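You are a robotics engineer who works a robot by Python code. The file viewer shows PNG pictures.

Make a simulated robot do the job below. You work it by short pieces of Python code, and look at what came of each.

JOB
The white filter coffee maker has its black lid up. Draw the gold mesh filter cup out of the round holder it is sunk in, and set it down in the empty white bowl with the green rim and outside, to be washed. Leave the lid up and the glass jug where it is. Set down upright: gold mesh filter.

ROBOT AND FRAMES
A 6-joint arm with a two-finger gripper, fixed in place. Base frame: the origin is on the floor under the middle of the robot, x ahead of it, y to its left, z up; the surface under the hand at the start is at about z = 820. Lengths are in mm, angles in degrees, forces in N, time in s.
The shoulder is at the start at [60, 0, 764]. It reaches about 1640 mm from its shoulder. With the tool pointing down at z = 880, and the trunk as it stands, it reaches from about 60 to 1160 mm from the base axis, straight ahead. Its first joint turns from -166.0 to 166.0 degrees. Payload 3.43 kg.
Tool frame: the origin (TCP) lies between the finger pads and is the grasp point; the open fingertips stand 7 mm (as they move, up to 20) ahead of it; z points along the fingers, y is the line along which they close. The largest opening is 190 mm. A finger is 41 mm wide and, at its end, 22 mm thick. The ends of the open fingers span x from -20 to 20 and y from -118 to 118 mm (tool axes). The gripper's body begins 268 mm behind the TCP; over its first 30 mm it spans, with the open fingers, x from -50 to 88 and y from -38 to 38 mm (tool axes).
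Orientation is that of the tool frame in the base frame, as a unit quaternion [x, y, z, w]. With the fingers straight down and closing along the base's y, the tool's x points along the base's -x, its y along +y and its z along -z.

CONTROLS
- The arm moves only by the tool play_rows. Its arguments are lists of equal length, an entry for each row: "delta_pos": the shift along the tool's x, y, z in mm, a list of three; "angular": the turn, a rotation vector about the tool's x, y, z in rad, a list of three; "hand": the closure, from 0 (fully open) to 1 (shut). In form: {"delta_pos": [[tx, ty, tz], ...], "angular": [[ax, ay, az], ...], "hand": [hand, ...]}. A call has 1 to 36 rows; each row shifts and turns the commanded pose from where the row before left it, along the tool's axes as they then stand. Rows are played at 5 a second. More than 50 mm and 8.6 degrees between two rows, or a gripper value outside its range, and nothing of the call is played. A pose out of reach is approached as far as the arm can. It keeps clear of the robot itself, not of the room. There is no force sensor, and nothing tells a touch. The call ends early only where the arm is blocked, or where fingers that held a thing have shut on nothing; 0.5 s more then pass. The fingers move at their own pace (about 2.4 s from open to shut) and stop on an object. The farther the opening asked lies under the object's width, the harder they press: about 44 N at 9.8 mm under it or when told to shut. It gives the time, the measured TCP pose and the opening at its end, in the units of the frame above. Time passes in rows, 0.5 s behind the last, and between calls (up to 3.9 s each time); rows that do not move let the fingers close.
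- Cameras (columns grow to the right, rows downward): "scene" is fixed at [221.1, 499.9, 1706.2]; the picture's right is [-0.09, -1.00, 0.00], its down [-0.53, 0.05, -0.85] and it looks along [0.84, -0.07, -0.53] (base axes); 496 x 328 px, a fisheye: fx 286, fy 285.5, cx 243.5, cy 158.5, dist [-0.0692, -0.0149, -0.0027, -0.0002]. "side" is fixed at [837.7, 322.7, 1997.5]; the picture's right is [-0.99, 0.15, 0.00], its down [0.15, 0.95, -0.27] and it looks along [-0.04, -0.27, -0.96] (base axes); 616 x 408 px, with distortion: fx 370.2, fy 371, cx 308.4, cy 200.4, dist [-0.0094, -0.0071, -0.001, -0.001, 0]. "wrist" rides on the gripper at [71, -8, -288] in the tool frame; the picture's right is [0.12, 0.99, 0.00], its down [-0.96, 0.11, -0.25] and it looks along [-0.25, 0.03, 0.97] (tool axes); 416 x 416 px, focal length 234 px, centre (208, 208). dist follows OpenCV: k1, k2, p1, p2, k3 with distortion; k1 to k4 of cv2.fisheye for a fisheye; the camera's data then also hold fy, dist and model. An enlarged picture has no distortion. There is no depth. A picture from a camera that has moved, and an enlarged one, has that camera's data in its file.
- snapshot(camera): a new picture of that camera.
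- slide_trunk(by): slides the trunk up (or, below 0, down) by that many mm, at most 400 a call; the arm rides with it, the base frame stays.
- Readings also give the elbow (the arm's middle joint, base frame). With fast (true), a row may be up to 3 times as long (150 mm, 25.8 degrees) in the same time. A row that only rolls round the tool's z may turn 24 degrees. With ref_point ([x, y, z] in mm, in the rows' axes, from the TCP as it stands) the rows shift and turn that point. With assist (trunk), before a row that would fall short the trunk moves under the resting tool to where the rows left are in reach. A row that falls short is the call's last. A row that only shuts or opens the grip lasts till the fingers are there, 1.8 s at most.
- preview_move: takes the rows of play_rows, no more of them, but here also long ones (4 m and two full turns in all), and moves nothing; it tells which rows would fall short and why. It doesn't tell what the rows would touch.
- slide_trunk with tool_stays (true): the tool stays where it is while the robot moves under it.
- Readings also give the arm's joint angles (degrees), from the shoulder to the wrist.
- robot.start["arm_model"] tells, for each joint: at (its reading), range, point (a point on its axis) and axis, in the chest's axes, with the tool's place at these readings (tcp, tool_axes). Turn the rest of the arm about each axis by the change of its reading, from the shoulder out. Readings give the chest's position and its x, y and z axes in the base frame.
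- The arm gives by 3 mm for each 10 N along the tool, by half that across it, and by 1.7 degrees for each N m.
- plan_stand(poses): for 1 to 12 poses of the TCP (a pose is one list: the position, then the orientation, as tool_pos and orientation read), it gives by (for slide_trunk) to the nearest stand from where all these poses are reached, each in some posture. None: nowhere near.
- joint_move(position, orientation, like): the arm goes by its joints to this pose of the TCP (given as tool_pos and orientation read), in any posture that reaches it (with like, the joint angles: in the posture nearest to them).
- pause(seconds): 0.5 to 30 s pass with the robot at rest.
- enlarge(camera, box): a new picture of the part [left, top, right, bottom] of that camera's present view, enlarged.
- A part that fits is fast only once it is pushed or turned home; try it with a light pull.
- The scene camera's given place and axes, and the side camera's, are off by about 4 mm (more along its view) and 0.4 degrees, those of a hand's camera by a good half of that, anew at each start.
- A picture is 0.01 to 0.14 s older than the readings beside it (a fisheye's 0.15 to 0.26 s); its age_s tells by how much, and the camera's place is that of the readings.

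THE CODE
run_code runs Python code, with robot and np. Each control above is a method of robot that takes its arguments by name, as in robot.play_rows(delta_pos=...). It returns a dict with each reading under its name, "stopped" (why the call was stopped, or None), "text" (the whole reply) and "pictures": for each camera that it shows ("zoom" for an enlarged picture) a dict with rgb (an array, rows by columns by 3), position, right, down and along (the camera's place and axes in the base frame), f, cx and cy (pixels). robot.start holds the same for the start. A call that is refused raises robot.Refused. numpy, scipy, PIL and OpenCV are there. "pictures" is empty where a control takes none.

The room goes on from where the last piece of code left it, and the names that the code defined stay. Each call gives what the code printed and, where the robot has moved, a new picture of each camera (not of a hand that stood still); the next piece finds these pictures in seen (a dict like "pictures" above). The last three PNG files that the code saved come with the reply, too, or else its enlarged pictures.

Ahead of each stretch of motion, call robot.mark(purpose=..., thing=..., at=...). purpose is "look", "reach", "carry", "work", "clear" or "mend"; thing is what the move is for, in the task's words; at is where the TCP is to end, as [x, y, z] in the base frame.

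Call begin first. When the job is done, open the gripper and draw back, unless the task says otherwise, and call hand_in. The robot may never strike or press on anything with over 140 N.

Request:
begin()

```text
The code runs in /workdir/runs/start0.
time: 0.0
tool_pos: [547.4, -219.4, 1292.9]
orientation: [0.0, 1.0, 0.0, 0.0]
finger_gap: 190.2
joint angles: [24.3, 2.4, 0.0, 65.4, 0.0, 112.2, -24.2]
elbow: [128.9, -31.6, 1468.5]
trunk travel left (down, up): [-139.0, 101.0]
chest position: [1.2, 0.3, 764.0]
chest axes: [[1.0, -0.0004, 0.0], [0.0004, 1.0, 0.0], [0.0, 0.0, 1.0]]
at 0 s; pictures: scene, wrist, side
```

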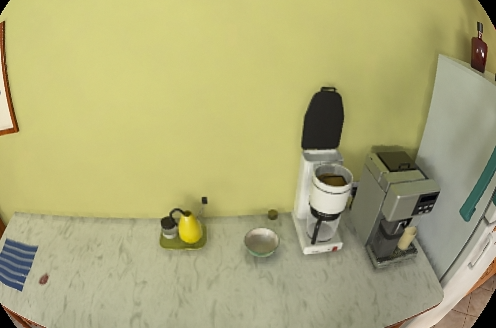

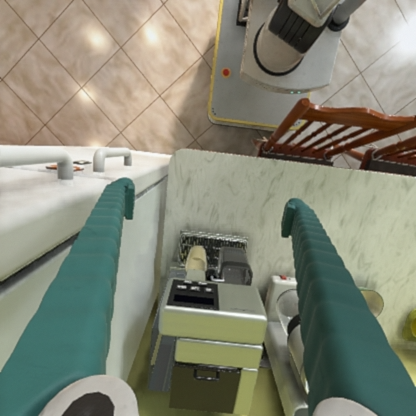

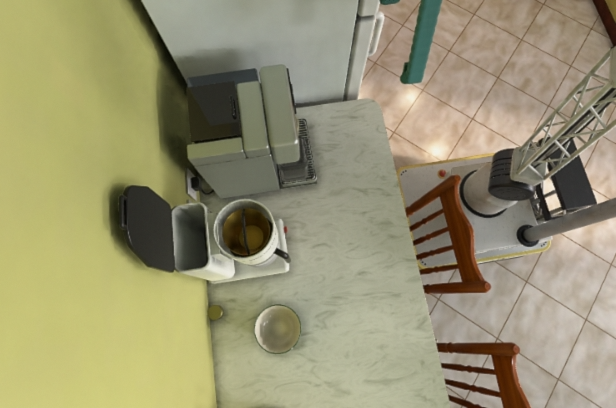

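```python
from PIL import Image
print(robot.start.keys())
print(robot.start['arm_model'])
for k,p in robot.start['pictures'].items():
    print(k,{a:b for a,b in p.items() if a!='rgb'})
def zoom(cam,box,name):
    r=robot.enlarge(camera=cam,box=box)
    p=r['pictures']['zoom']
    Image.fromarray(p['rgb']).save(name+'.png')
    print(name,p['rgb'].shape,{a:b for a,b in p.items() if a!='rgb'})
    return p
z1=zoom('side',[200,185,300,285],'z1')
z2=zoom('scene',[295,145,370,220],'z2')
z3=zoom('scene',[230,75,420,265],'z3')
```

```text
dict_keys(['stopped', 'text', 'time', 'tool_pos', 'orientation', 'finger_gap', 'joint angles', 'elbow', 'trunk travel left (down, up)', 'chest position', 'chest axes', 'pictures', 'arm_model'])
{'at': [24.25, 2.4, 0.0, 65.43, 0.0, 112.17, -24.23], 'range': [[-164.0, 164.0], [-84.0, 118.0], [0.0, 0.0], [2.0, 147.0], [-164.0, 164.0], [-115.0, 115.0], [-172.0, 172.0]], 'point': [[60.0, 0.0, -214.3], [60.0, 0.0, 0.1], [68.1, -3.6, 212.2], [130.4, -31.7, 705.1], [252.4, -86.7, 811.0], [546.6, -219.2, 942.5], [546.6, -219.2, 872.5]], 'axis': [[0.0, 0.0, -1.0], [0.4107, 0.9117, 0.0], [0.0, 0.0, 0.0], [0.4107, 0.9117, 0.0], [0.8443, -0.3804, 0.3774], [0.4108, 0.9117, 0.0], [0.0, -0.0001, -1.0]], 'slides': [False, False, False, False, False, False, False], 'tcp': [546.6, -219.3, 527.5], 'tool_axes': [[-1.0, 0.0004, 0.0], [0.0004, 1.0, -0.0001], [0.0, -0.0001, -1.0]]}
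scene {'position': array([ 221.1,  499.9, 1706.2]), 'right': array([-0.0852, -0.9964,  0.    ]), 'down': array([-0.53  ,  0.0453, -0.8468]), 'along': array([ 0.8437, -0.0722, -0.532 ]), 'f': 286.0, 'cx': 243.5, 'cy': 158.5, 'fy': 285.5, 'dist': array([-0.0692, -0.0149, -0.0027, -0.0002]), 'model': 'fisheye', 'age_s': 0.229}
wrist {'position': array([ 474.3, -228.9, 1578.7]), 'right': array([-1.195e-01,  9.929e-01, -4.000e-04]), 'down': array([0.962 , 0.116 , 0.2473]), 'along': array([ 0.2456,  0.0292, -0.9689]), 'f': 233.5, 'cx': 208.0, 'cy': 208.0, 'age_s': 0.03}
side {'position': array([ 837.7,  322.7, 1997.5]), 'right': array([-0.9882,  0.1535,  0.    ]), 'down': array([ 0.1476,  0.9505, -0.2734]), 'along': array([-0.042 , -0.2702, -0.9619]), 'f': 370.2, 'cx': 308.4, 'cy': 200.4, 'fy': 371.0, 'dist': array([-0.0094, -0.0071, -0.001 , -0.001 ,  0.    ]), 'model': 'radial', 'age_s': 0.091}
z1 (411, 616, 3) {'position': array([ 837.7,  322.7, 1997.5]), 'right': array([-0.9882,  0.1535,  0.    ]), 'down': array([ 0.1476,  0.9505, -0.2734]), 'along': array([-0.042 , -0.2702, -0.9619]), 'f': 1520.5, 'cx': 547.9, 'cy': 63.1, 'age_s': 0.091}
z2 (496, 496, 3) {'position': array([ 221.1,  499.9, 1706.2]), 'right': array([-0.0852, -0.9964,  0.    ]), 'down': array([-0.53  ,  0.0453, -0.8468]), 'along': array([ 0.8437, -0.0722, -0.532 ]), 'f': 1600.7, 'cx': -292.3, 'cy': 97.0, 'age_s': 0.229}
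z3 (496, 496, 3) {'position': array([ 221.1,  499.9, 1706.2]), 'right': array([-0.0852, -0.9964,  0.    ]), 'down': array([-0.53  ,  0.0453, -0.8468]), 'along': array([ 0.8437, -0.0722, -0.532 ]), 'f': 579.9, 'cx': 28.9, 'cy': 213.5, 'age_s': 0.229}
at 0 s; pictures: z1.png, z2.png, z3.png
```

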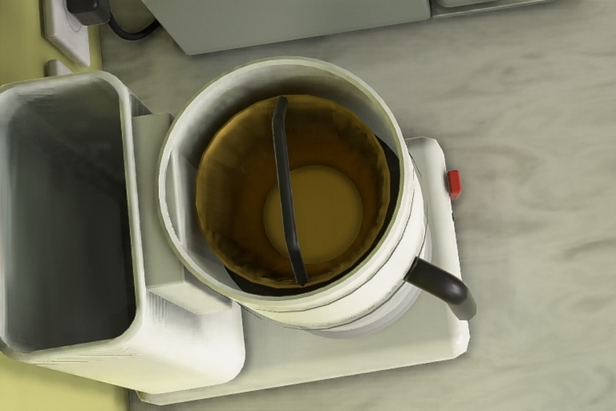

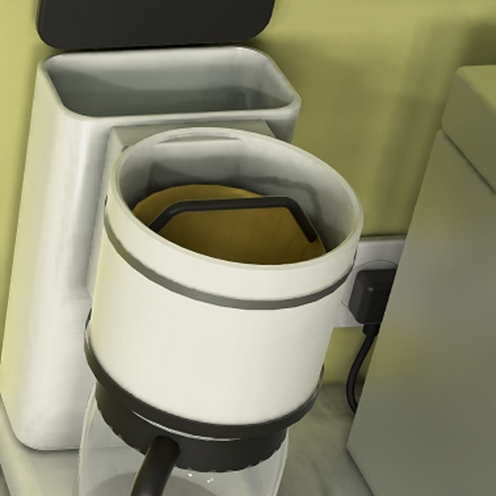

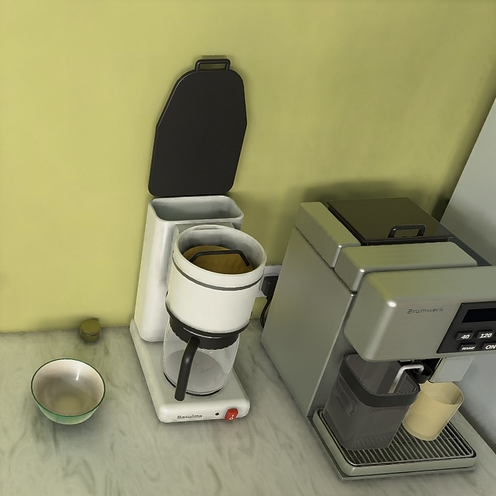

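```python
z4=zoom('side',[202,196,304,264],'z4')
z5=zoom('scene',[308,155,358,205],'z5')
def up(p,name,s=2):
    im=Image.fromarray(p['rgb']);im.resize((im.width*s,im.height*s),Image.LANCZOS).save(name+'.png')
up(z4,'z4');up(z5,'z5')
```

```text
z4 (411, 616, 3) {'position': array([ 837.7,  322.7, 1997.5]), 'right': array([-0.9882,  0.1535,  0.    ]), 'down': array([ 0.1476,  0.9505, -0.2734]), 'along': array([-0.042 , -0.2702, -0.9619]), 'f': 2235.8, 'cx': 642.7, 'cy': 26.8, 'age_s': 0.091}
z5 (496, 496, 3) {'position': array([ 221.1,  499.9, 1706.2]), 'right': array([-0.0852, -0.9964,  0.    ]), 'down': array([-0.53  ,  0.0453, -0.8468]), 'along': array([ 0.8437, -0.0722, -0.532 ]), 'f': 1850.3, 'cx': -367.0, 'cy': 96.7, 'age_s': 0.229}
at 0 s; pictures: z4.png, z5.png
```

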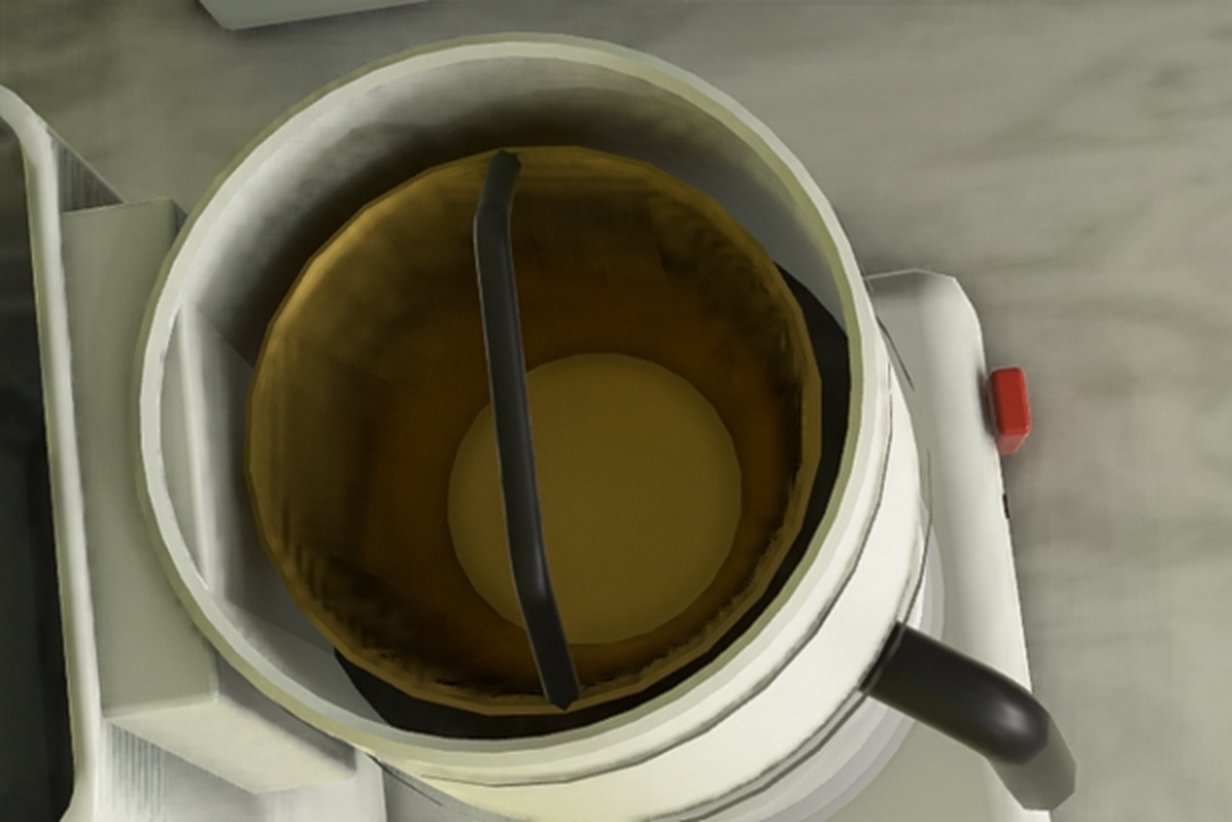

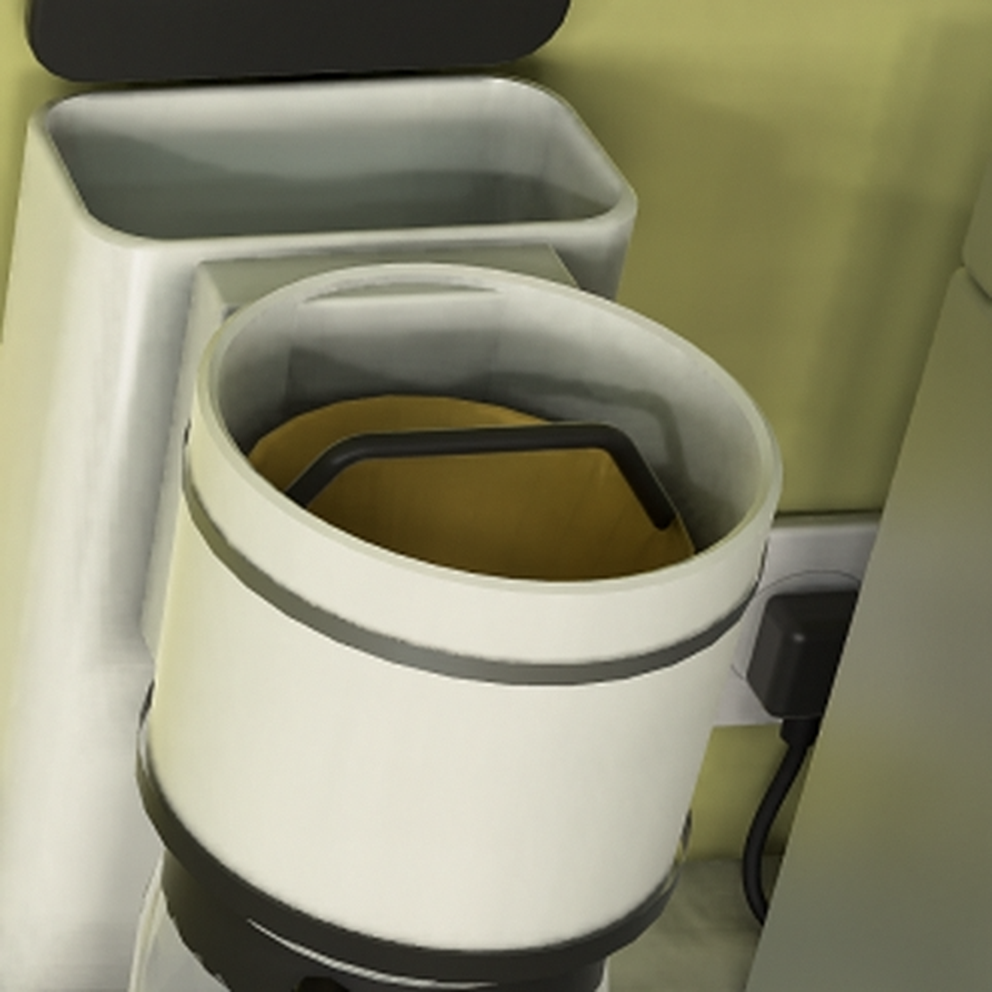

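```python
z6=zoom('side',[227,295,329,363],'z6')
z7=zoom('scene',[236,216,288,268],'z7')
up(z6,'z6');up(z7,'z7')
```

```text
z6 (411, 616, 3) {'position': array([ 837.7,  322.7, 1997.5]), 'right': array([-0.9882,  0.1535,  0.    ]), 'down': array([ 0.1476,  0.9505, -0.2734]), 'along': array([-0.042 , -0.2702, -0.9619]), 'f': 2225.8, 'cx': 490.9, 'cy': -568.6, 'age_s': 0.091}
z7 (496, 496, 3) {'position': array([ 221.1,  499.9, 1706.2]), 'right': array([-0.0852, -0.9964,  0.    ]), 'down': array([-0.53  ,  0.0453, -0.8468]), 'along': array([ 0.8437, -0.0722, -0.532 ]), 'f': 1850.3, 'cx': 118.6, 'cy': -323.3, 'age_s': 0.229}
at 0 s; pictures: z6.png, z7.png
```

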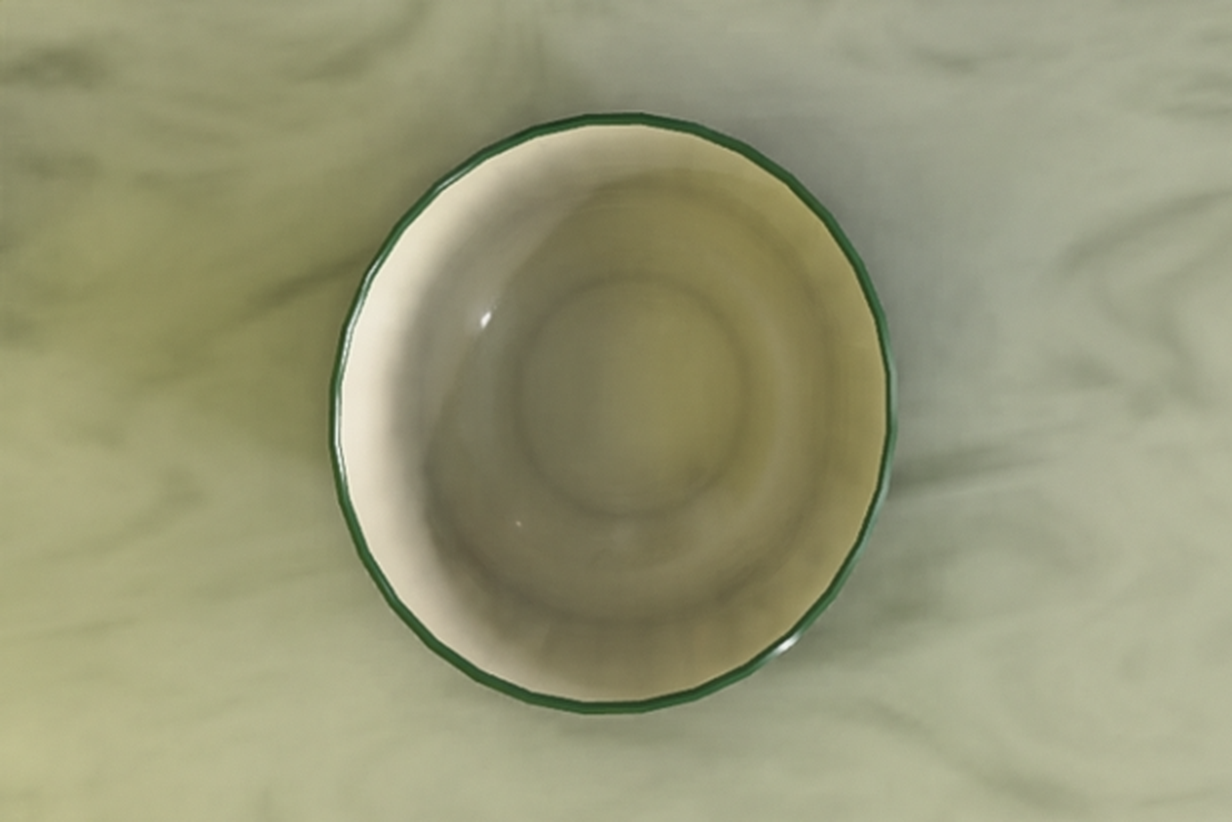

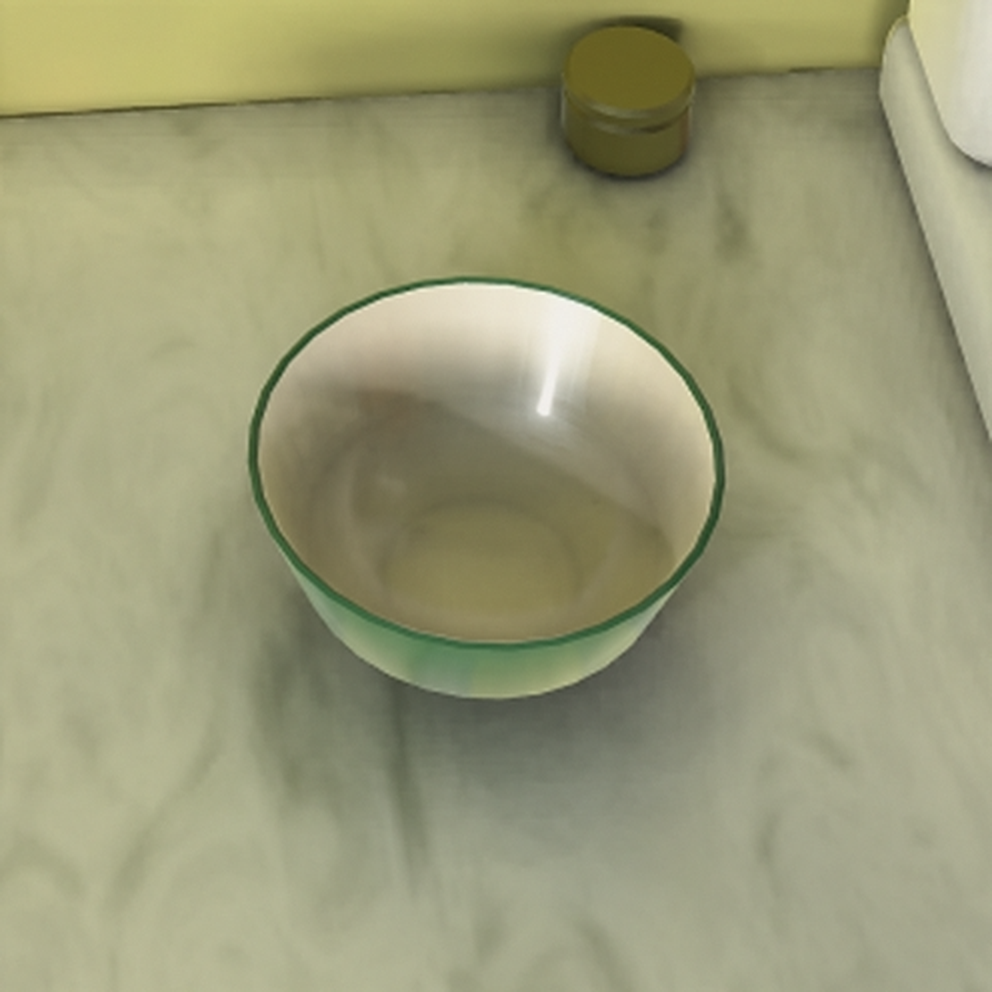

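```python
from scipy.optimize import least_squares
from scipy.spatial.transform import Rotation as Rot
def ray(p,u,v,s=2):
    u=(u+.5)/s-.5; v=(v+.5)/s-.5
    d=p['along']+p['right']*(u-p['cx'])/p['f']+p['down']*(v-p['cy'])/p['f']
    return np.array(p['position']),d/np.linalg.norm(d)
def tri(*rs):
    A=np.zeros((3,3));b=np.zeros(3)
    for o,d in rs:
        M=np.eye(3)-np.outer(d,d);A+=M;b+=M@o
    x=np.linalg.solve(A,b)
    return x.round(1),[round(float(np.linalg.norm(np.cross(x-o,d))),1) for o,d in rs]
def onz(r,z):
    o,d=r;return o+d*(z-o[2])/d[2]
def proj(p,X,s=2):
    d=np.array(X)-p['position']
    u=p['cx']+p['f']*(d@p['right'])/(d@p['along']);v=p['cy']+p['f']*(d@p['down'])/(d@p['along'])
    return (u+.5)*s-.5,(v+.5)*s-.5
print('handle R corner',tri(ray(z4,491,217),ray(z5,613,435)))
print('handle L corner',tri(ray(z4,530,580),ray(z5,345,447)))
print('handle R foot',tri(ray(z4,508,158),ray(z5,667,523)))
def circ(obs,x0,z=None):
    def f(x):
        out=[]
        for p,pts in obs:
            for u,v in pts:
                q=onz(ray(p,u,v),x[2] if z is None else z);out.append(np.hypot(q[0]-x[0],q[1]-x[1])-x[3])
        return out
    r=least_squares(f,x0);return r.x.round(1),np.round(r.fun,1)
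print('holder inner',circ([(z4,[(530,57),(160,420),(850,380),(490,738),(260,165),(755,140),(250,642),(760,620)]),(z5,[(214,375),(420,279),(765,475),(570,581),(300,500),(640,338),(420,560)])],[970,150,1130,65]))
print('bowl',circ([(z6,[(620,118),(335,420),(892,400),(605,708),(440,187),(790,180),(430,642),(790,640)]),(z7,[(480,279),(253,450),(720,470),(500,646),(320,328),(650,338),(310,577),(660,590)])],[920,350,890,65]))
print('lid top',tri(ray(z3,212,61,1),ray({**robot.start['pictures']['side']},121,212,1)))
print('switch',tri(ray(z3,231,414,1),ray(z4,1012,405)))
print('bowl bottom',tri(ray(z6,633,397),ray(z7,482,580)))
```

```text
handle R corner (array([ 958.5,   92.2, 1149.9]), [1.3, 1.3])
handle L corner (array([ 958.3,  163.6, 1150.8]), [2.2, 2.2])
handle R foot (array([ 957.9,   72.4, 1120.9]), [1.5, 1.5])
holder inner (array([ 958.1,  128.3, 1157.3,   66. ]), array([-1.4,  0.4, -0.6,  1.9, -0.1,  0.1,  1.9,  1.5, -0.7, -1.4,  3.5,
        0.4, -3.2, -1.5, -0.8]))
bowl (array([932.9, 370.5, 887.4,  65.9]), array([-1.5,  0.1, -0.4,  1.5, -1.2, -1.3,  1.7,  1.5, -0.1, -2. ,  1.7,
        0.4, -1.9,  1.5, -0.7,  0.8]))
lid top (array([1113.7,  130.2, 1417.4]), [2.4, 2.4])
switch (array([872.4,  83.8, 854.7]), [0.7, 0.7])
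bowl bottom (array([932.2, 370.2, 834.9]), [2.3, 2.3])
at 0 s; pictures: none, as the robot has not moved
```

```python
for z in [1020,1030,1040,1050,1060]:
    print(z,onz(ray(z4,595,498),z).round(1), np.linalg.norm(onz(ray(z4,449,498),z)-onz(ray(z4,741,498),z)).round(1))
print('filter rim',circ([(z4,[(545,146),(247,440),(821,400),(520,716),(330,240),(740,222),(335,645),(740,620)])],[958,128,1120,57],z=1120))
def Rt(t,yaw=0):
    t=np.radians(t)
    z=np.array([np.sin(t),0,-np.cos(t)]);x=np.array([0,-1.,0]);y=np.cross(z,x)
    return Rot.from_euler('z',yaw,degrees=True)*Rot.from_matrix(np.c_[x,y,z])
am=robot.start['arm_model']
def fk(q,cz=764):
    R=Rot.identity();T=np.zeros(3);pts=[]
    for i in range(7):
        ax=np.array(am['axis'][i]);pt=np.array(am['point'][i])
        pts.append(R.apply(pt)+T+[1.2,.3,cz])
        Ri=Rot.from_rotvec(ax*np.radians(q[i]-am['at'][i]))
        T=T+R.apply(pt-Ri.apply(pt));R=R*Ri
    return R.apply(am['tcp'])+T+[1.2,.3,cz],R*Rot.from_matrix(np.array(am['tool_axes']).T),pts
def ik(P,R,cz=764,q0=None):
    q0=np.array(q0 if q0 is not None else [-8,25,0,50,0,90,-80.])
    def f(q):
        p,r,_=fk(q,cz);return np.r_[p-P,(r*R.inv()).as_rotvec()*300,q[2]]
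    s=least_squares(f,q0);return s.x.round(1),round(np.linalg.norm(s.fun),1)
for cz in [764,860]:
  for t in [0,10,15,20,25,30]:
    print(cz,t,ik([958,128,1155],Rt(t),cz),ik([958,128,1305],Rt(t),cz))
print(ik([933,370,950],Rt(25)))
```

```text
1020 [ 961.6  125.5 1020. ] 64.5
1030 [ 960.3  127.5 1030. ] 63.9
1040 [ 959.   129.5 1040. ] 63.2
1050 [ 957.8  131.5 1050. ] 62.6
1060 [ 956.5  133.5 1060. ] 61.9
filter rim (array([ 959.2,  129.3, 1120. ,   57.4]), array([ 0.2, -0.2, -0.3,  0.3, -0. ,  0.1,  0. , -0.1]))
764 0 (array([ -8.1,  37.9,  -0. ,  25. ,   0. , 117.2, -81.9]), np.float64(0.0)) (array([ -8.1,  37.6,   0. ,   9.2,   0. , 124.1, -81.9]), np.float64(65.5))
764 10 (array([ -8.8,  26.1,  -0. ,  48.1,  -1.5,  95.9, -81.5]), np.float64(0.0)) (array([ -8.8,  36.7,   0. ,   9.2,  -1.9, 120.4, -82.3]), np.float64(27.2))
764 15 (array([ -9.2,  21.9,  -0. ,  56.1,  -2.4,  87.2, -81. ]), np.float64(0.0)) (array([ -9.2,  36.3,   0. ,   9.2,  -2.7, 118.6, -82.5]), np.float64(7.7))
764 20 (array([ -9.6,  18.2,   0. ,  63.2,  -3.3,  78.9, -80.3]), np.float64(0.0)) (array([ -9.6,  27.1,  -0. ,  29.4,  -3.4, 103.8, -81.8]), np.float64(0.0))
764 25 (array([-10. ,  14.8,   0. ,  69.9,  -4.5,  70.7, -79.4]), np.float64(0.0)) (array([-10. ,  20.8,   0. ,  42.5,  -4.2,  92. , -81. ]), np.float64(0.0))
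764 30 (array([-10.5,  11.8,  -0. ,  76. ,  -5.9,  62.7, -78.2]), np.float64(0.0)) (array([-10.5,  16.2,  -0. ,  52.1,  -5.3,  82.2, -80.2]), np.float64(0.0))
860 0 (array([ -8.1,  31.3,   0. ,  49.4,   0. ,  99.3, -81.9]), np.float64(0.0)) (array([ -8.1,  42.1,   0. ,   9.2,   0. , 126.3, -81.9]), np.float64(17.7))
860 10 (array([ -8.8,  23.4,   0. ,  63.7,  -1.5,  83. , -81.1]), np.float64(0.0)) (array([ -8.8,  29.7,  -0. ,  34.9,  -1.6, 105.5, -81.8]), np.float64(0.0))
860 15 (array([ -9.2,  20. ,   0. ,  70. ,  -2.4,  75.2, -80.5]), np.float64(0.0)) (array([ -9.2,  24.3,  -0. ,  45.6,  -2.4,  95.2, -81.3]), np.float64(0.0))
860 20 (array([ -9.6,  16.9,  -0. ,  76. ,  -3.5,  67.4, -79.6]), np.float64(0.0)) (array([ -9.6,  19.9,  -0. ,  54.2,  -3.3,  86.1, -80.7]), np.float64(0.0))
860 25 (array([-10. ,  14.1,  -0. ,  81.7,  -4.9,  59.7, -78.4]), np.float64(0.0)) (array([-10. ,  16.1,  -0. ,  61.8,  -4.3,  77.5, -80. ]), np.float64(0.0))
860 30 (array([-10.5,  11.5,  -0. ,  87.2,  -6.6,  52. , -76.8]), np.float64(0.0)) (array([-10.5,  12.7,   0. ,  68.6,  -5.6,  69.2, -78.9]), np.float64(0.0))
(array([-28. ,  19.5,   0. ,  85.7, -14.3,  53.2, -55.6]), np.float64(0.0))
at 0 s; pictures: none, as the robot has not moved
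```

```python
S=robot.start['pictures']['side'];W0=robot.start['pictures']['wrist']
print('counter corner',onz(ray(S,375,100,1),820),onz(ray(W0,172,150,1),820))
print('fridge side',onz(ray(S,345,101,1),820),onz(ray(S,358,98,1),820))
print('espresso front-left top',tri(ray(S,272,147,1),ray(W0,265,317,1)))
def pose(r): return np.array(r['tool_pos'],float),Rot.from_quat(r['orientation'])
def rows(P0,R0,poses,hands):
    dp=[];an=[]
    for P,R in poses:
        dp.append(R0.inv().apply(np.array(P)-P0).tolist());an.append((R0.inv()*R).as_rotvec().tolist());P0,R0=np.array(P),R
    return dict(delta_pos=dp,angular=an,hand=[float(h) for h in hands])
def ease(n): 
    t=np.arange(1,n+1)/n;return t*t*(3-2*t)
def bez(C,s):
    C=[np.array(c,float) for c in C]
    while len(C)>1:C=[a*(1-s)+b*s for a,b in zip(C,C[1:])]
    return C[0]
def slerp(A,B,s): return A*Rot.from_rotvec((A.inv()*B).as_rotvec()*s)
RG=Rt(23);zt=RG.apply([0,0,1]);BAR=np.array([958.4,128,1150.])
P0,R0=pose(robot.start)
PRE=BAR-75*zt
C=[P0,P0+[90,170,10],PRE-70*zt+[-40,-20,0],PRE]
ss=ease(20)
ps=[(bez(C,s),slerp(R0,RG,s)) for s in ss]
A=rows(P0,R0,ps,np.minimum(1,np.arange(1,21)/14)*0.8)
print(np.round([p for p,_ in ps]),np.linalg.norm(A['delta_pos'],axis=1).max(),np.degrees(np.linalg.norm(A['angular'],axis=1).max()))
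print(robot.preview_move(**A)['text'])
```

```text
counter corner [ 493.09279344 -340.97569992  820.        ] [ 492.76106719 -341.34611552  820.        ]
fridge side [ 600.03746581 -353.50680804  820.        ] [ 551.74963596 -358.26928454  820.        ]
espresso front-left top (array([ 854.5,  -63.8, 1117.3]), [21.4, 21.4])
[[ 549. -216. 1293.]
 [ 555. -205. 1294.]
 [ 565. -189. 1294.]
 [ 580. -167. 1295.]
 [ 598. -141. 1295.]
 [ 622. -112. 1295.]
 [ 649.  -81. 1294.]
 [ 680.  -50. 1292.]
 [ 713.  -19. 1288.]
 [ 747.   11. 1284.]
 [ 780.   38. 1278.]
 [ 812.   61. 1271.]
 [ 841.   81. 1263.]
 [ 866.   97. 1255.]
 [ 887.  109. 1246.]
 [ 903.  117. 1238.]
 [ 915.  123. 1230.]
 [ 923.  126. 1224.]
 [ 928.  128. 1220.]
 [ 929.  128. 1219.]] 45.45422425918552 6.89777812882933
every row is in reach
at 0 s; pictures: scene, wrist, side
```

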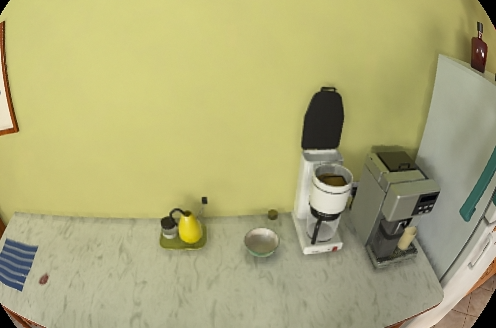

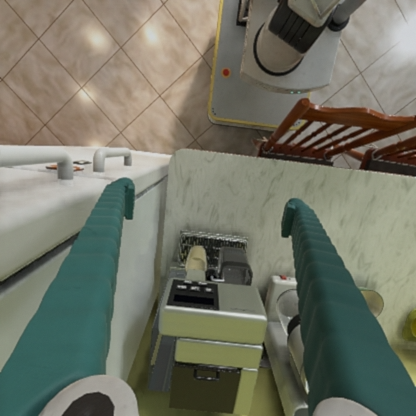

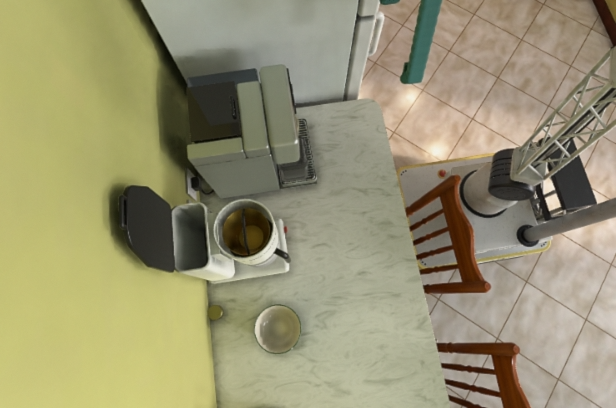

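```python
robot.mark(purpose='reach',thing='gold mesh filter cup',at=PRE.round(1).tolist())
r=robot.play_rows(**A);print(r['text'])
z8=zoom('side',[190,160,340,270],'z8');z9=zoom('scene',[300,120,385,205],'z9');z10=zoom('wrist',[128,128,288,288],'z10')
up(z8,'z8');up(z9,'z9');up(z10,'z10')
```

```text
time: 4.5
tool_pos: [927.9, 127.8, 1217.8]
orientation: [-0.693, 0.693, -0.14, 0.141]
finger_gap: 37.5
joint angles: [-10.2, 15.2, 0.0, 61.3, -3.9, 80.9, -80.0]
elbow: [288.1, 41.0, 1434.3]
joints allow a turn about the tool's z of: [250.0, -90.0]
trunk travel left (down, up): [-139.0, 101.0]
chest position: [1.3, 0.4, 764.0]
chest axes: [[1.0, 0.0, -0.0001], [0.0, 1.0, -0.0001], [0.0001, 0.0001, 1.0]]
z8 (411, 616, 3) {'position': array([ 837.7,  322.7, 1997.5]), 'right': array([-0.9882,  0.1535,  0.    ]), 'down': array([ 0.1476,  0.9505, -0.2734]), 'along': array([-0.042 , -0.2702, -0.9619]), 'f': 1383.9, 'cx': 470.1, 'cy': 150.5, 'age_s': 0.104}
z9 (496, 496, 3) {'position': array([ 221.1,  499.9, 1706.2]), 'right': array([-0.0852, -0.9964,  0.    ]), 'down': array([-0.53  ,  0.0453, -0.8468]), 'along': array([ 0.8437, -0.0722, -0.532 ]), 'f': 1383.3, 'cx': -277.8, 'cy': 225.3, 'age_s': 0.208}
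z10 (416, 416, 3) {'position': array([ 824.7,   57.1, 1485.6]), 'right': array([-0.9152, -0.1183, -0.3854]), 'down': array([-0.2025,  0.9615,  0.1857]), 'along': array([ 0.3485,  0.248 , -0.9039]), 'f': 607.1, 'cx': 208.0, 'cy': 208.0, 'age_s': 0.043}
at 4 s; pictures: scene, wrist, side, z8.png, z9.png, z10.png
```

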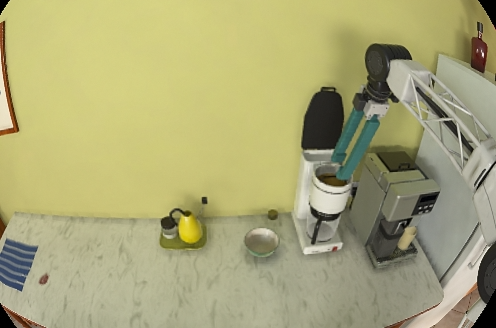

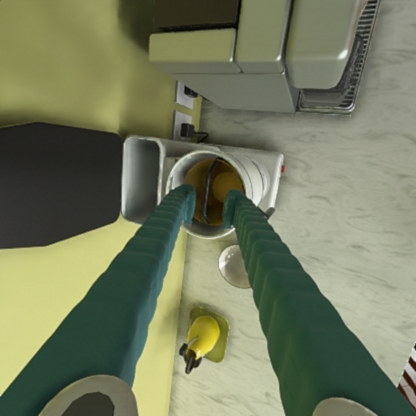

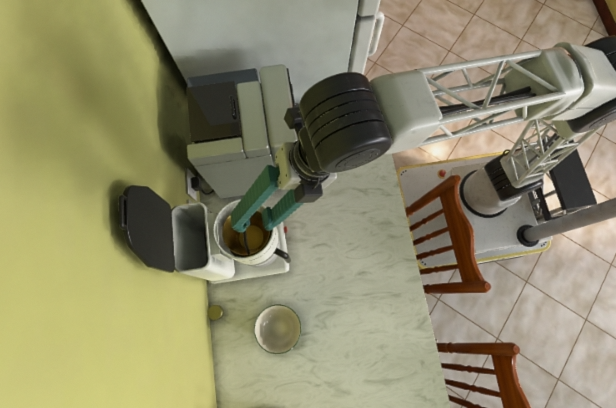

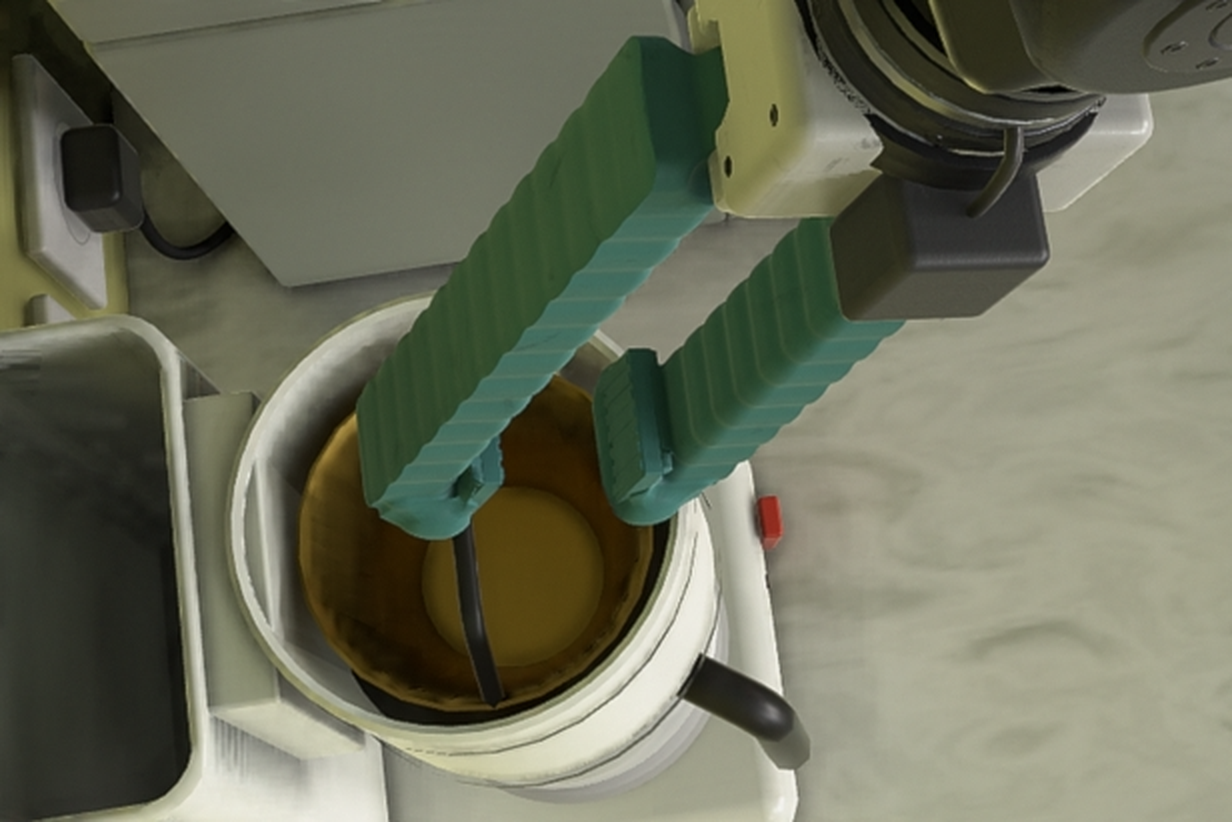

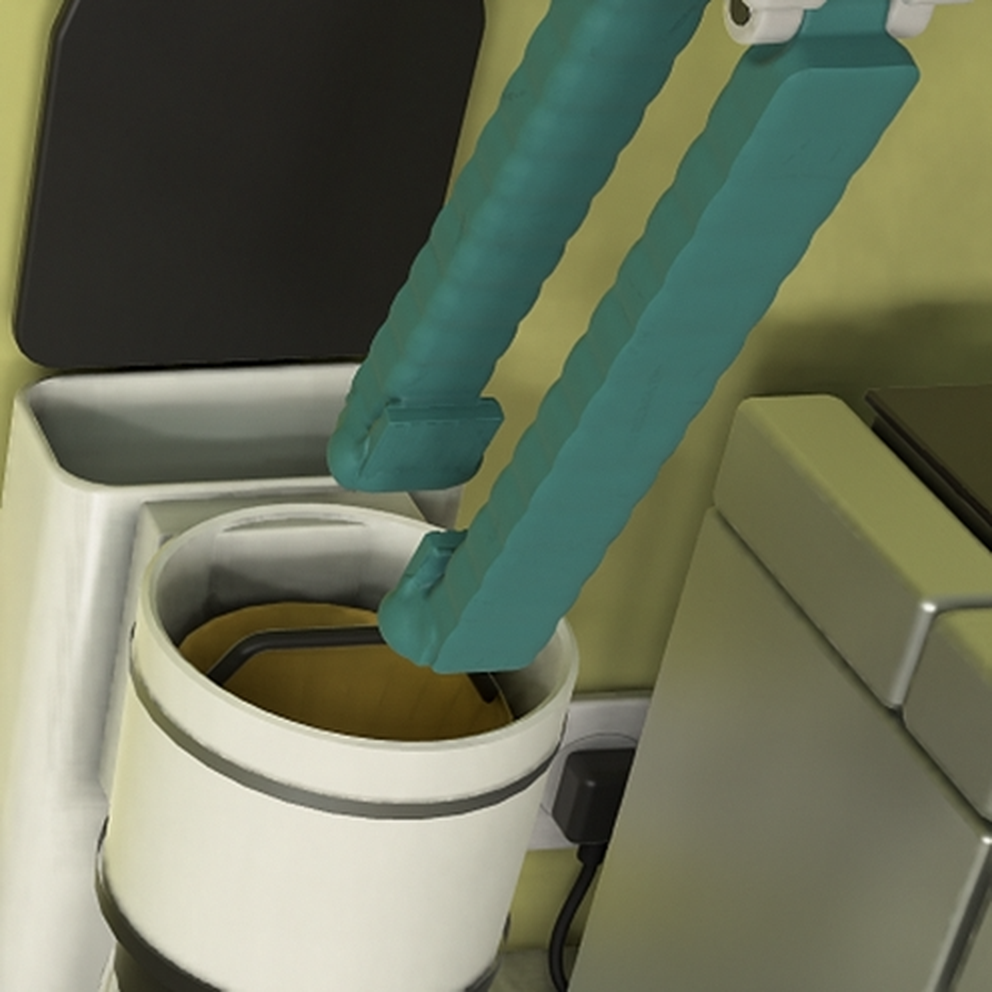

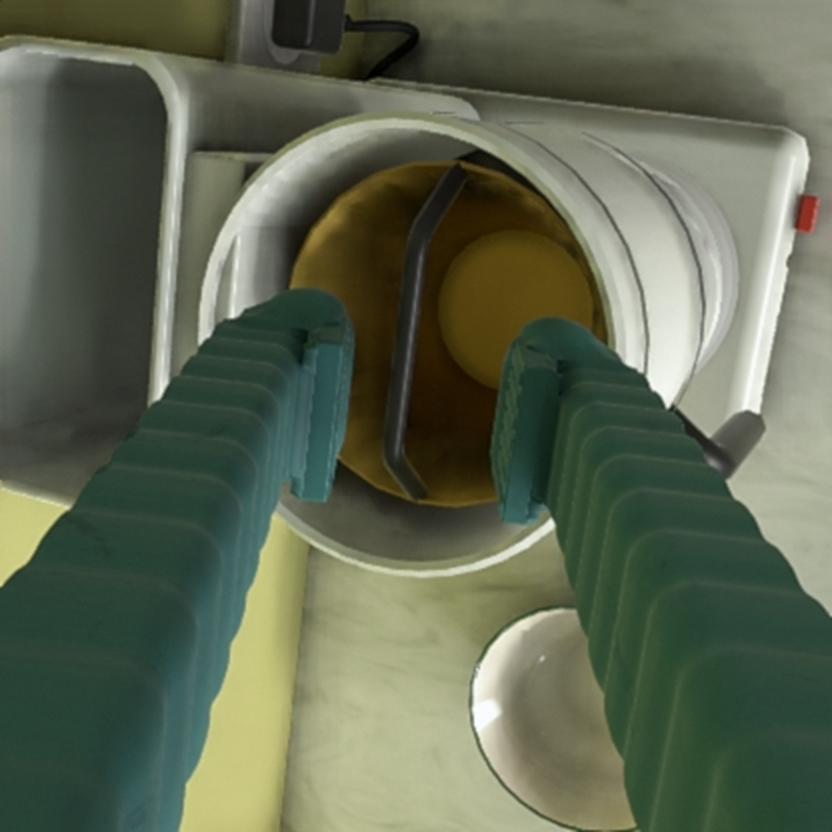

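```python
print('R',tri(ray(z4,491,217),ray(z5,613,435),ray(z10,418,236)),tri(ray(z4,491,217),ray(z10,418,236)))
print('L',tri(ray(z4,530,580),ray(z5,345,447),ray(z10,393,460)),tri(ray(z4,530,580),ray(z10,393,460)))
print(onz(ray(z10,418,236),1150),onz(ray(z10,393,460),1150))
print('bottom',tri(ray(z4,595,498),ray(z10,516,311)))
P,R=pose(r)
print('TCP proj',proj(z10,P),proj(z8,P),proj(z9,P))
def tool(X):return R.inv().apply(X-P).round(1)
# near finger outer tip corner (+y side), pad top corners
a=tri(ray(z8,500,478),ray(z9,388,410));print('far pad top +y',a,tool(a[0]))
def ontool(rr,i,val):
    o=R.inv().apply(rr[0]-P);d=R.inv().apply(rr[1]);return (o+d*(val-o[i])/d[i]).round(1)
print('pad tops wrist',ontool(ray(z10,343,345),0,19),ontool(ray(z10,525,368),0,19),ontool(ray(z10,326,501),0,-19),ontool(ray(z10,505,521),0,-19))
print('outer tip corner near',ontool(ray(z9,436,670),0,-20),'far',ontool(ray(z8,370,503),0,-20))
print('outer edge near',ontool(ray(z9,500,560),0,-20),ontool(ray(z9,790,75),0,-20),'tip',ontool(ray(z8,440,540),0,-20),ontool(ray(z8,640,525),0,-20))
print('bowl',circ([(z10,[(472,700),(500,632),(560,606),(490,768),(550,818)])],[933,370,887,66],z=887))
```

```text
R (array([ 958.6,   93.3, 1151.4]), [0.5, 2.4, 1.9]) (array([ 958.5,   94.5, 1154.5]), [0.3, 0.3])
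L (array([ 958.7,  163.8, 1151.1]), [2.0, 2.4, 0.9]) (array([ 959.8,  165. , 1149.1]), [0.7, 0.7])
[ 960.625164     94.88080523 1150.        ] [ 960.08776337  164.49359366 1150.        ]
bottom (array([ 959.5,  129.5, 1042.2]), [0.9, 0.9])
TCP proj (np.float64(418.13366373529175), np.float64(405.6118799490681)) (np.float64(528.2229443233614), np.float64(444.35143679922396)) (np.float64(417.85804699133143), np.float64(520.3948688003754))
far pad top +y (array([ 931.6,  144.8, 1257.6]), [1.1, 1.1]) [-17.1 -18.9 -35.2]
pad tops wrist [ 19.  -18.6 -31.1] [ 19.   20.7 -33. ] [-19.  -18.9 -23.4] [-19.   22.3 -23.3]
outer tip corner near [-20.   66.1 -20.1] far [-20.  -52.5 -22.7]
outer edge near [-20.   63.8 -77.3] [ -20.    58.1 -271.4] tip [-20.  -21.4  28.5] [-20.   39.1  26. ]
bowl (array([938.1, 367.6, 897.5,  64.6]), array([-0.7, -0. ,  0.2,  0.9, -0.4]))
at 4 s; pictures: none, as the robot has not moved
```

```python
BAR=np.array([959.5,129,1151.]);G=BAR+2*zt
P,R=pose(r)
robot.mark(purpose='reach',thing='gold mesh filter cup',at=G.round(1).tolist())
ps=[(P+(G-P)*s,slerp(R,RG,s)) for s in ease(8)]
r=robot.play_rows(**rows(P,R,ps,[0.88]*8));print(r['text'])
z8=zoom('side',[202,190,304,270],'z8');z9=zoom('scene',[305,145,365,205],'z9');z10=zoom('wrist',[138,138,278,278],'z10')
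up(z8,'z8');up(z9,'z9');up(z10,'z10')
```

```text
time: 6.5
tool_pos: [960.6, 129.5, 1149.4]
orientation: [-0.693, 0.693, -0.14, 0.141]
finger_gap: 22.5
joint angles: [-9.9, 16.5, 0.0, 67.3, -3.9, 73.7, -79.8]
elbow: [303.9, 42.6, 1426.9]
joints allow a turn about the tool's z of: [250.0, -90.0]
trunk travel left (down, up): [-139.0, 101.0]
chest position: [1.3, 0.4, 764.0]
chest axes: [[1.0, 0.0, -0.0001], [0.0, 1.0, -0.0001], [0.0001, 0.0001, 1.0]]
z8 (411, 616, 3) {'position': array([ 837.7,  322.7, 1997.5]), 'right': array([-0.9882,  0.1535,  0.    ]), 'down': array([ 0.1476,  0.9505, -0.2734]), 'along': array([-0.042 , -0.2702, -0.9619]), 'f': 1902.1, 'cx': 592.7, 'cy': 53.2, 'age_s': 0.054}
z9 (496, 496, 3) {'position': array([ 221.1,  499.9, 1706.2]), 'right': array([-0.0852, -0.9964,  0.    ]), 'down': array([-0.53  ,  0.0453, -0.8468]), 'along': array([ 0.8437, -0.0722, -0.532 ]), 'f': 1850.3, 'cx': -385.6, 'cy': 129.9, 'age_s': 0.225}
z10 (416, 416, 3) {'position': array([ 858. ,   58.3, 1417.3]), 'right': array([-0.9149, -0.1183, -0.3861]), 'down': array([-0.2027,  0.9614,  0.1858]), 'along': array([ 0.3492,  0.2483, -0.9035]), 'f': 693.8, 'cx': 208.0, 'cy': 208.0, 'age_s': 0.027}
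at 6 s; pictures: scene, wrist, side, z8.png, z9.png, z10.png
```

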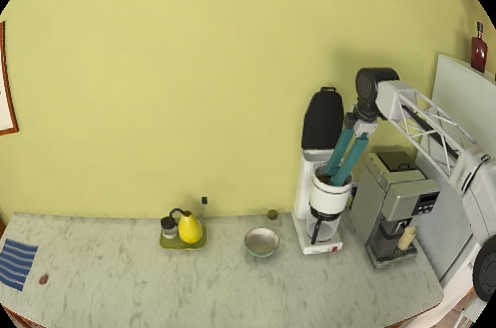

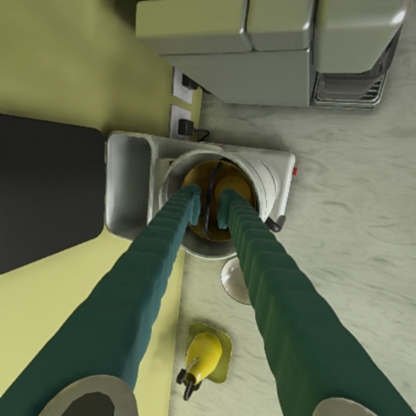

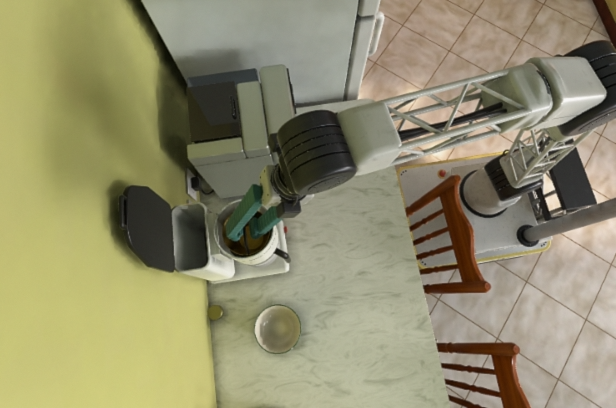

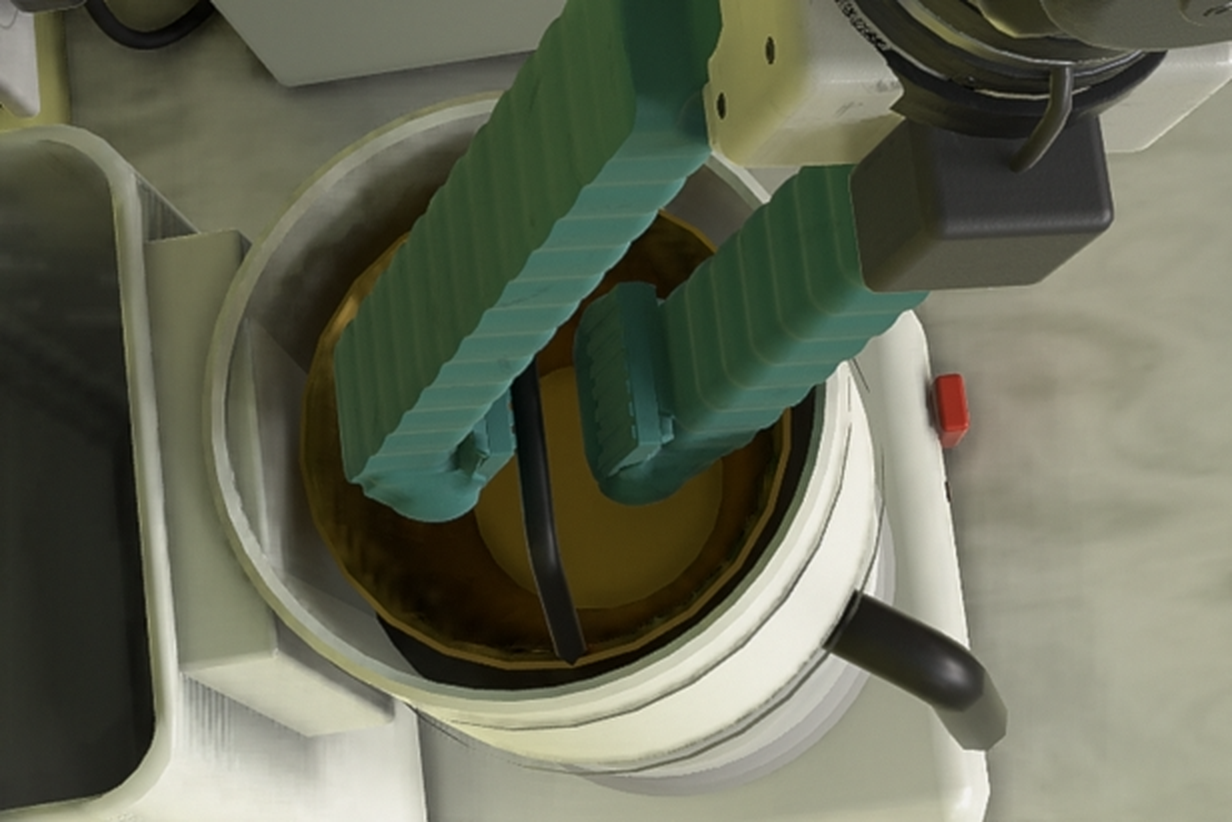

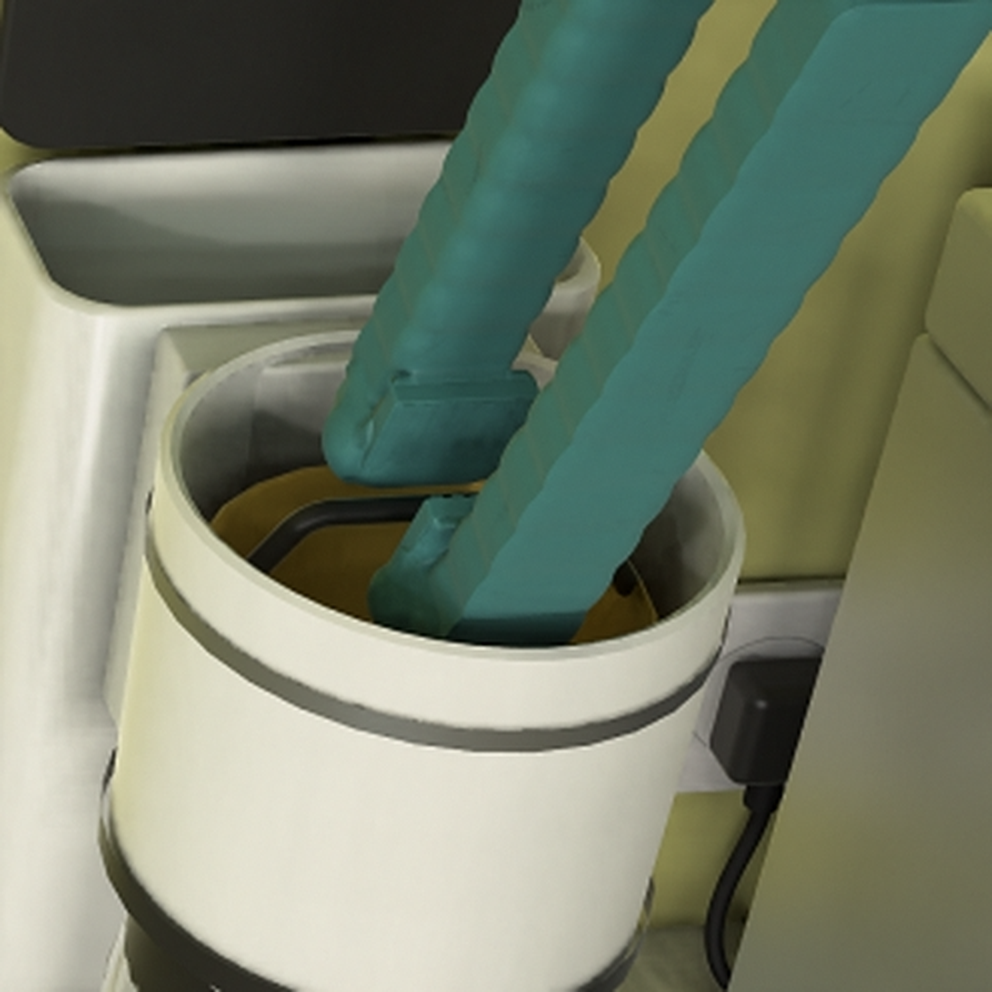

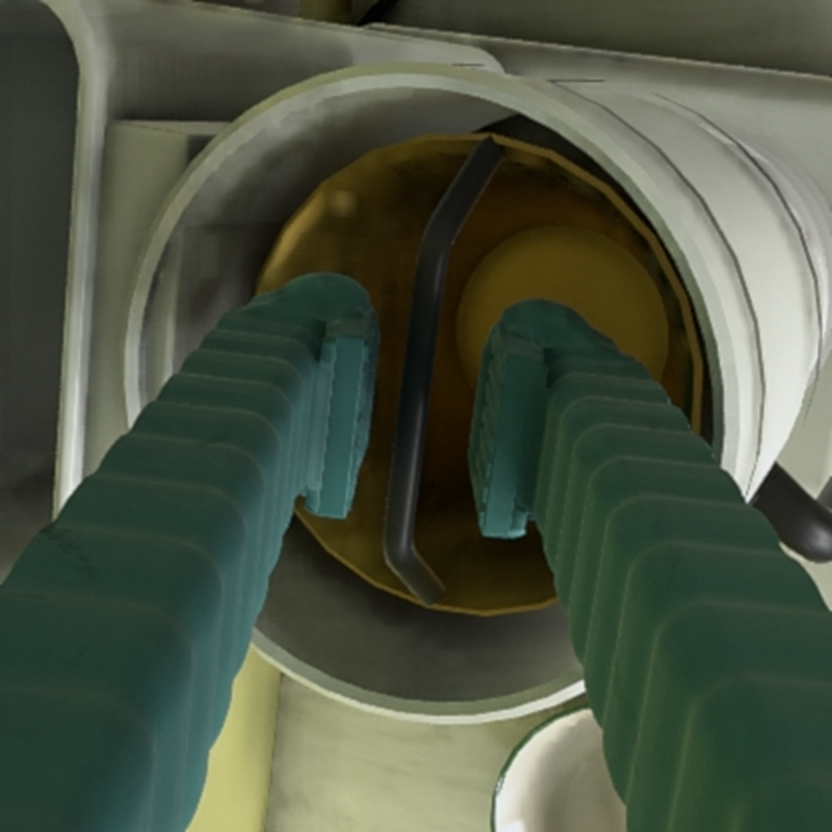

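```python
P,R=pose(r)
for n,a in [('far top',tri(ray(z9,396,398),ray(z8,515,447),ray(z10,347,517))),('near top',tri(ray(z9,428,497),ray(z8,640,447),ray(z10,484,535))),('bar L',tri(ray(z9,305,513),ray(z8,541,550),ray(z10,399,555))),('far bottom',tri(ray(z9,366,462),ray(z8,480,490)))]:
    print(n,a,tool(a[0]))
print(ontool(ray(z8,608,472),1,12),ontool(ray(z8,640,447),1,12))
```

```text
far top (array([ 958.4,  145.5, 1184.8]), [1.4, 2.3, 1.4]) [-16.  -11.8 -33.4]
near top (array([ 933.2,  146.1, 1173.1]), [2.9, 3.4, 2.2]) [-16.6  16.  -32.5]
bar L (array([ 959.9,  163. , 1150.2]), [1.6, 1.5, 1.3]) [-33.5   0.3  -1. ]
far bottom (array([ 969.1,  147.2, 1158.2]), [3.4, 3.4]) [-17.7 -11.3  -4.8]
[-23.   12.  -22.9] [-23.7  12.  -49.8]
at 6 s; pictures: none, as the robot has not moved
```

```python
robot.mark(purpose='reach',thing='gold mesh filter cup',at=(P+11*zt).round(1).tolist())
r=robot.play_rows(delta_pos=[[0,0,6],[0,0,5],[0,0,0],[0,0,0]],angular=[[0,0,0]]*4,hand=[.88,.88,1,1]);print(r['text'])
z8=zoom('side',[202,190,304,270],'z8');z9=zoom('scene',[305,145,365,205],'z9');z10=zoom('wrist',[138,138,278,278],'z10')
up(z8,'z8');up(z9,'z9');up(z10,'z10')
```

```text
time: 8.6
tool_pos: [965.7, 128.7, 1139.5]
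orientation: [-0.692, 0.693, -0.143, 0.142]
finger_gap: 2.4
joint angles: [-9.9, 16.5, 0.0, 68.5, -4.0, 72.0, -79.7]
elbow: [303.9, 42.6, 1426.9]
joints allow a turn about the tool's z of: [250.0, -90.0]
trunk travel left (down, up): [-139.0, 101.0]
chest position: [1.3, 0.4, 764.0]
chest axes: [[1.0, 0.0, -0.0001], [0.0, 1.0, -0.0001], [0.0001, 0.0001, 1.0]]
z8 (411, 616, 3) {'position': array([ 837.7,  322.7, 1997.5]), 'right': array([-0.9882,  0.1535,  0.    ]), 'down': array([ 0.1476,  0.9505, -0.2734]), 'along': array([-0.042 , -0.2702, -0.9619]), 'f': 1902.1, 'cx': 592.7, 'cy': 53.2, 'age_s': 0.061}
z9 (496, 496, 3) {'position': array([ 221.1,  499.9, 1706.2]), 'right': array([-0.0852, -0.9964,  0.    ]), 'down': array([-0.53  ,  0.0453, -0.8468]), 'along': array([ 0.8437, -0.0722, -0.532 ]), 'f': 1850.3, 'cx': -385.6, 'cy': 129.9, 'age_s': 0.232}
z10 (416, 416, 3) {'position': array([ 858.4,   57.3, 1406.8]), 'right': array([-0.9124, -0.1182, -0.3919]), 'down': array([-0.2033,  0.9618,  0.1833]), 'along': array([ 0.3552,  0.2469, -0.9016]), 'f': 693.8, 'cx': 208.0, 'cy': 208.0, 'age_s': 0.034}
at 9 s; pictures: scene, wrist, side, z8.png, z9.png, z10.png
```

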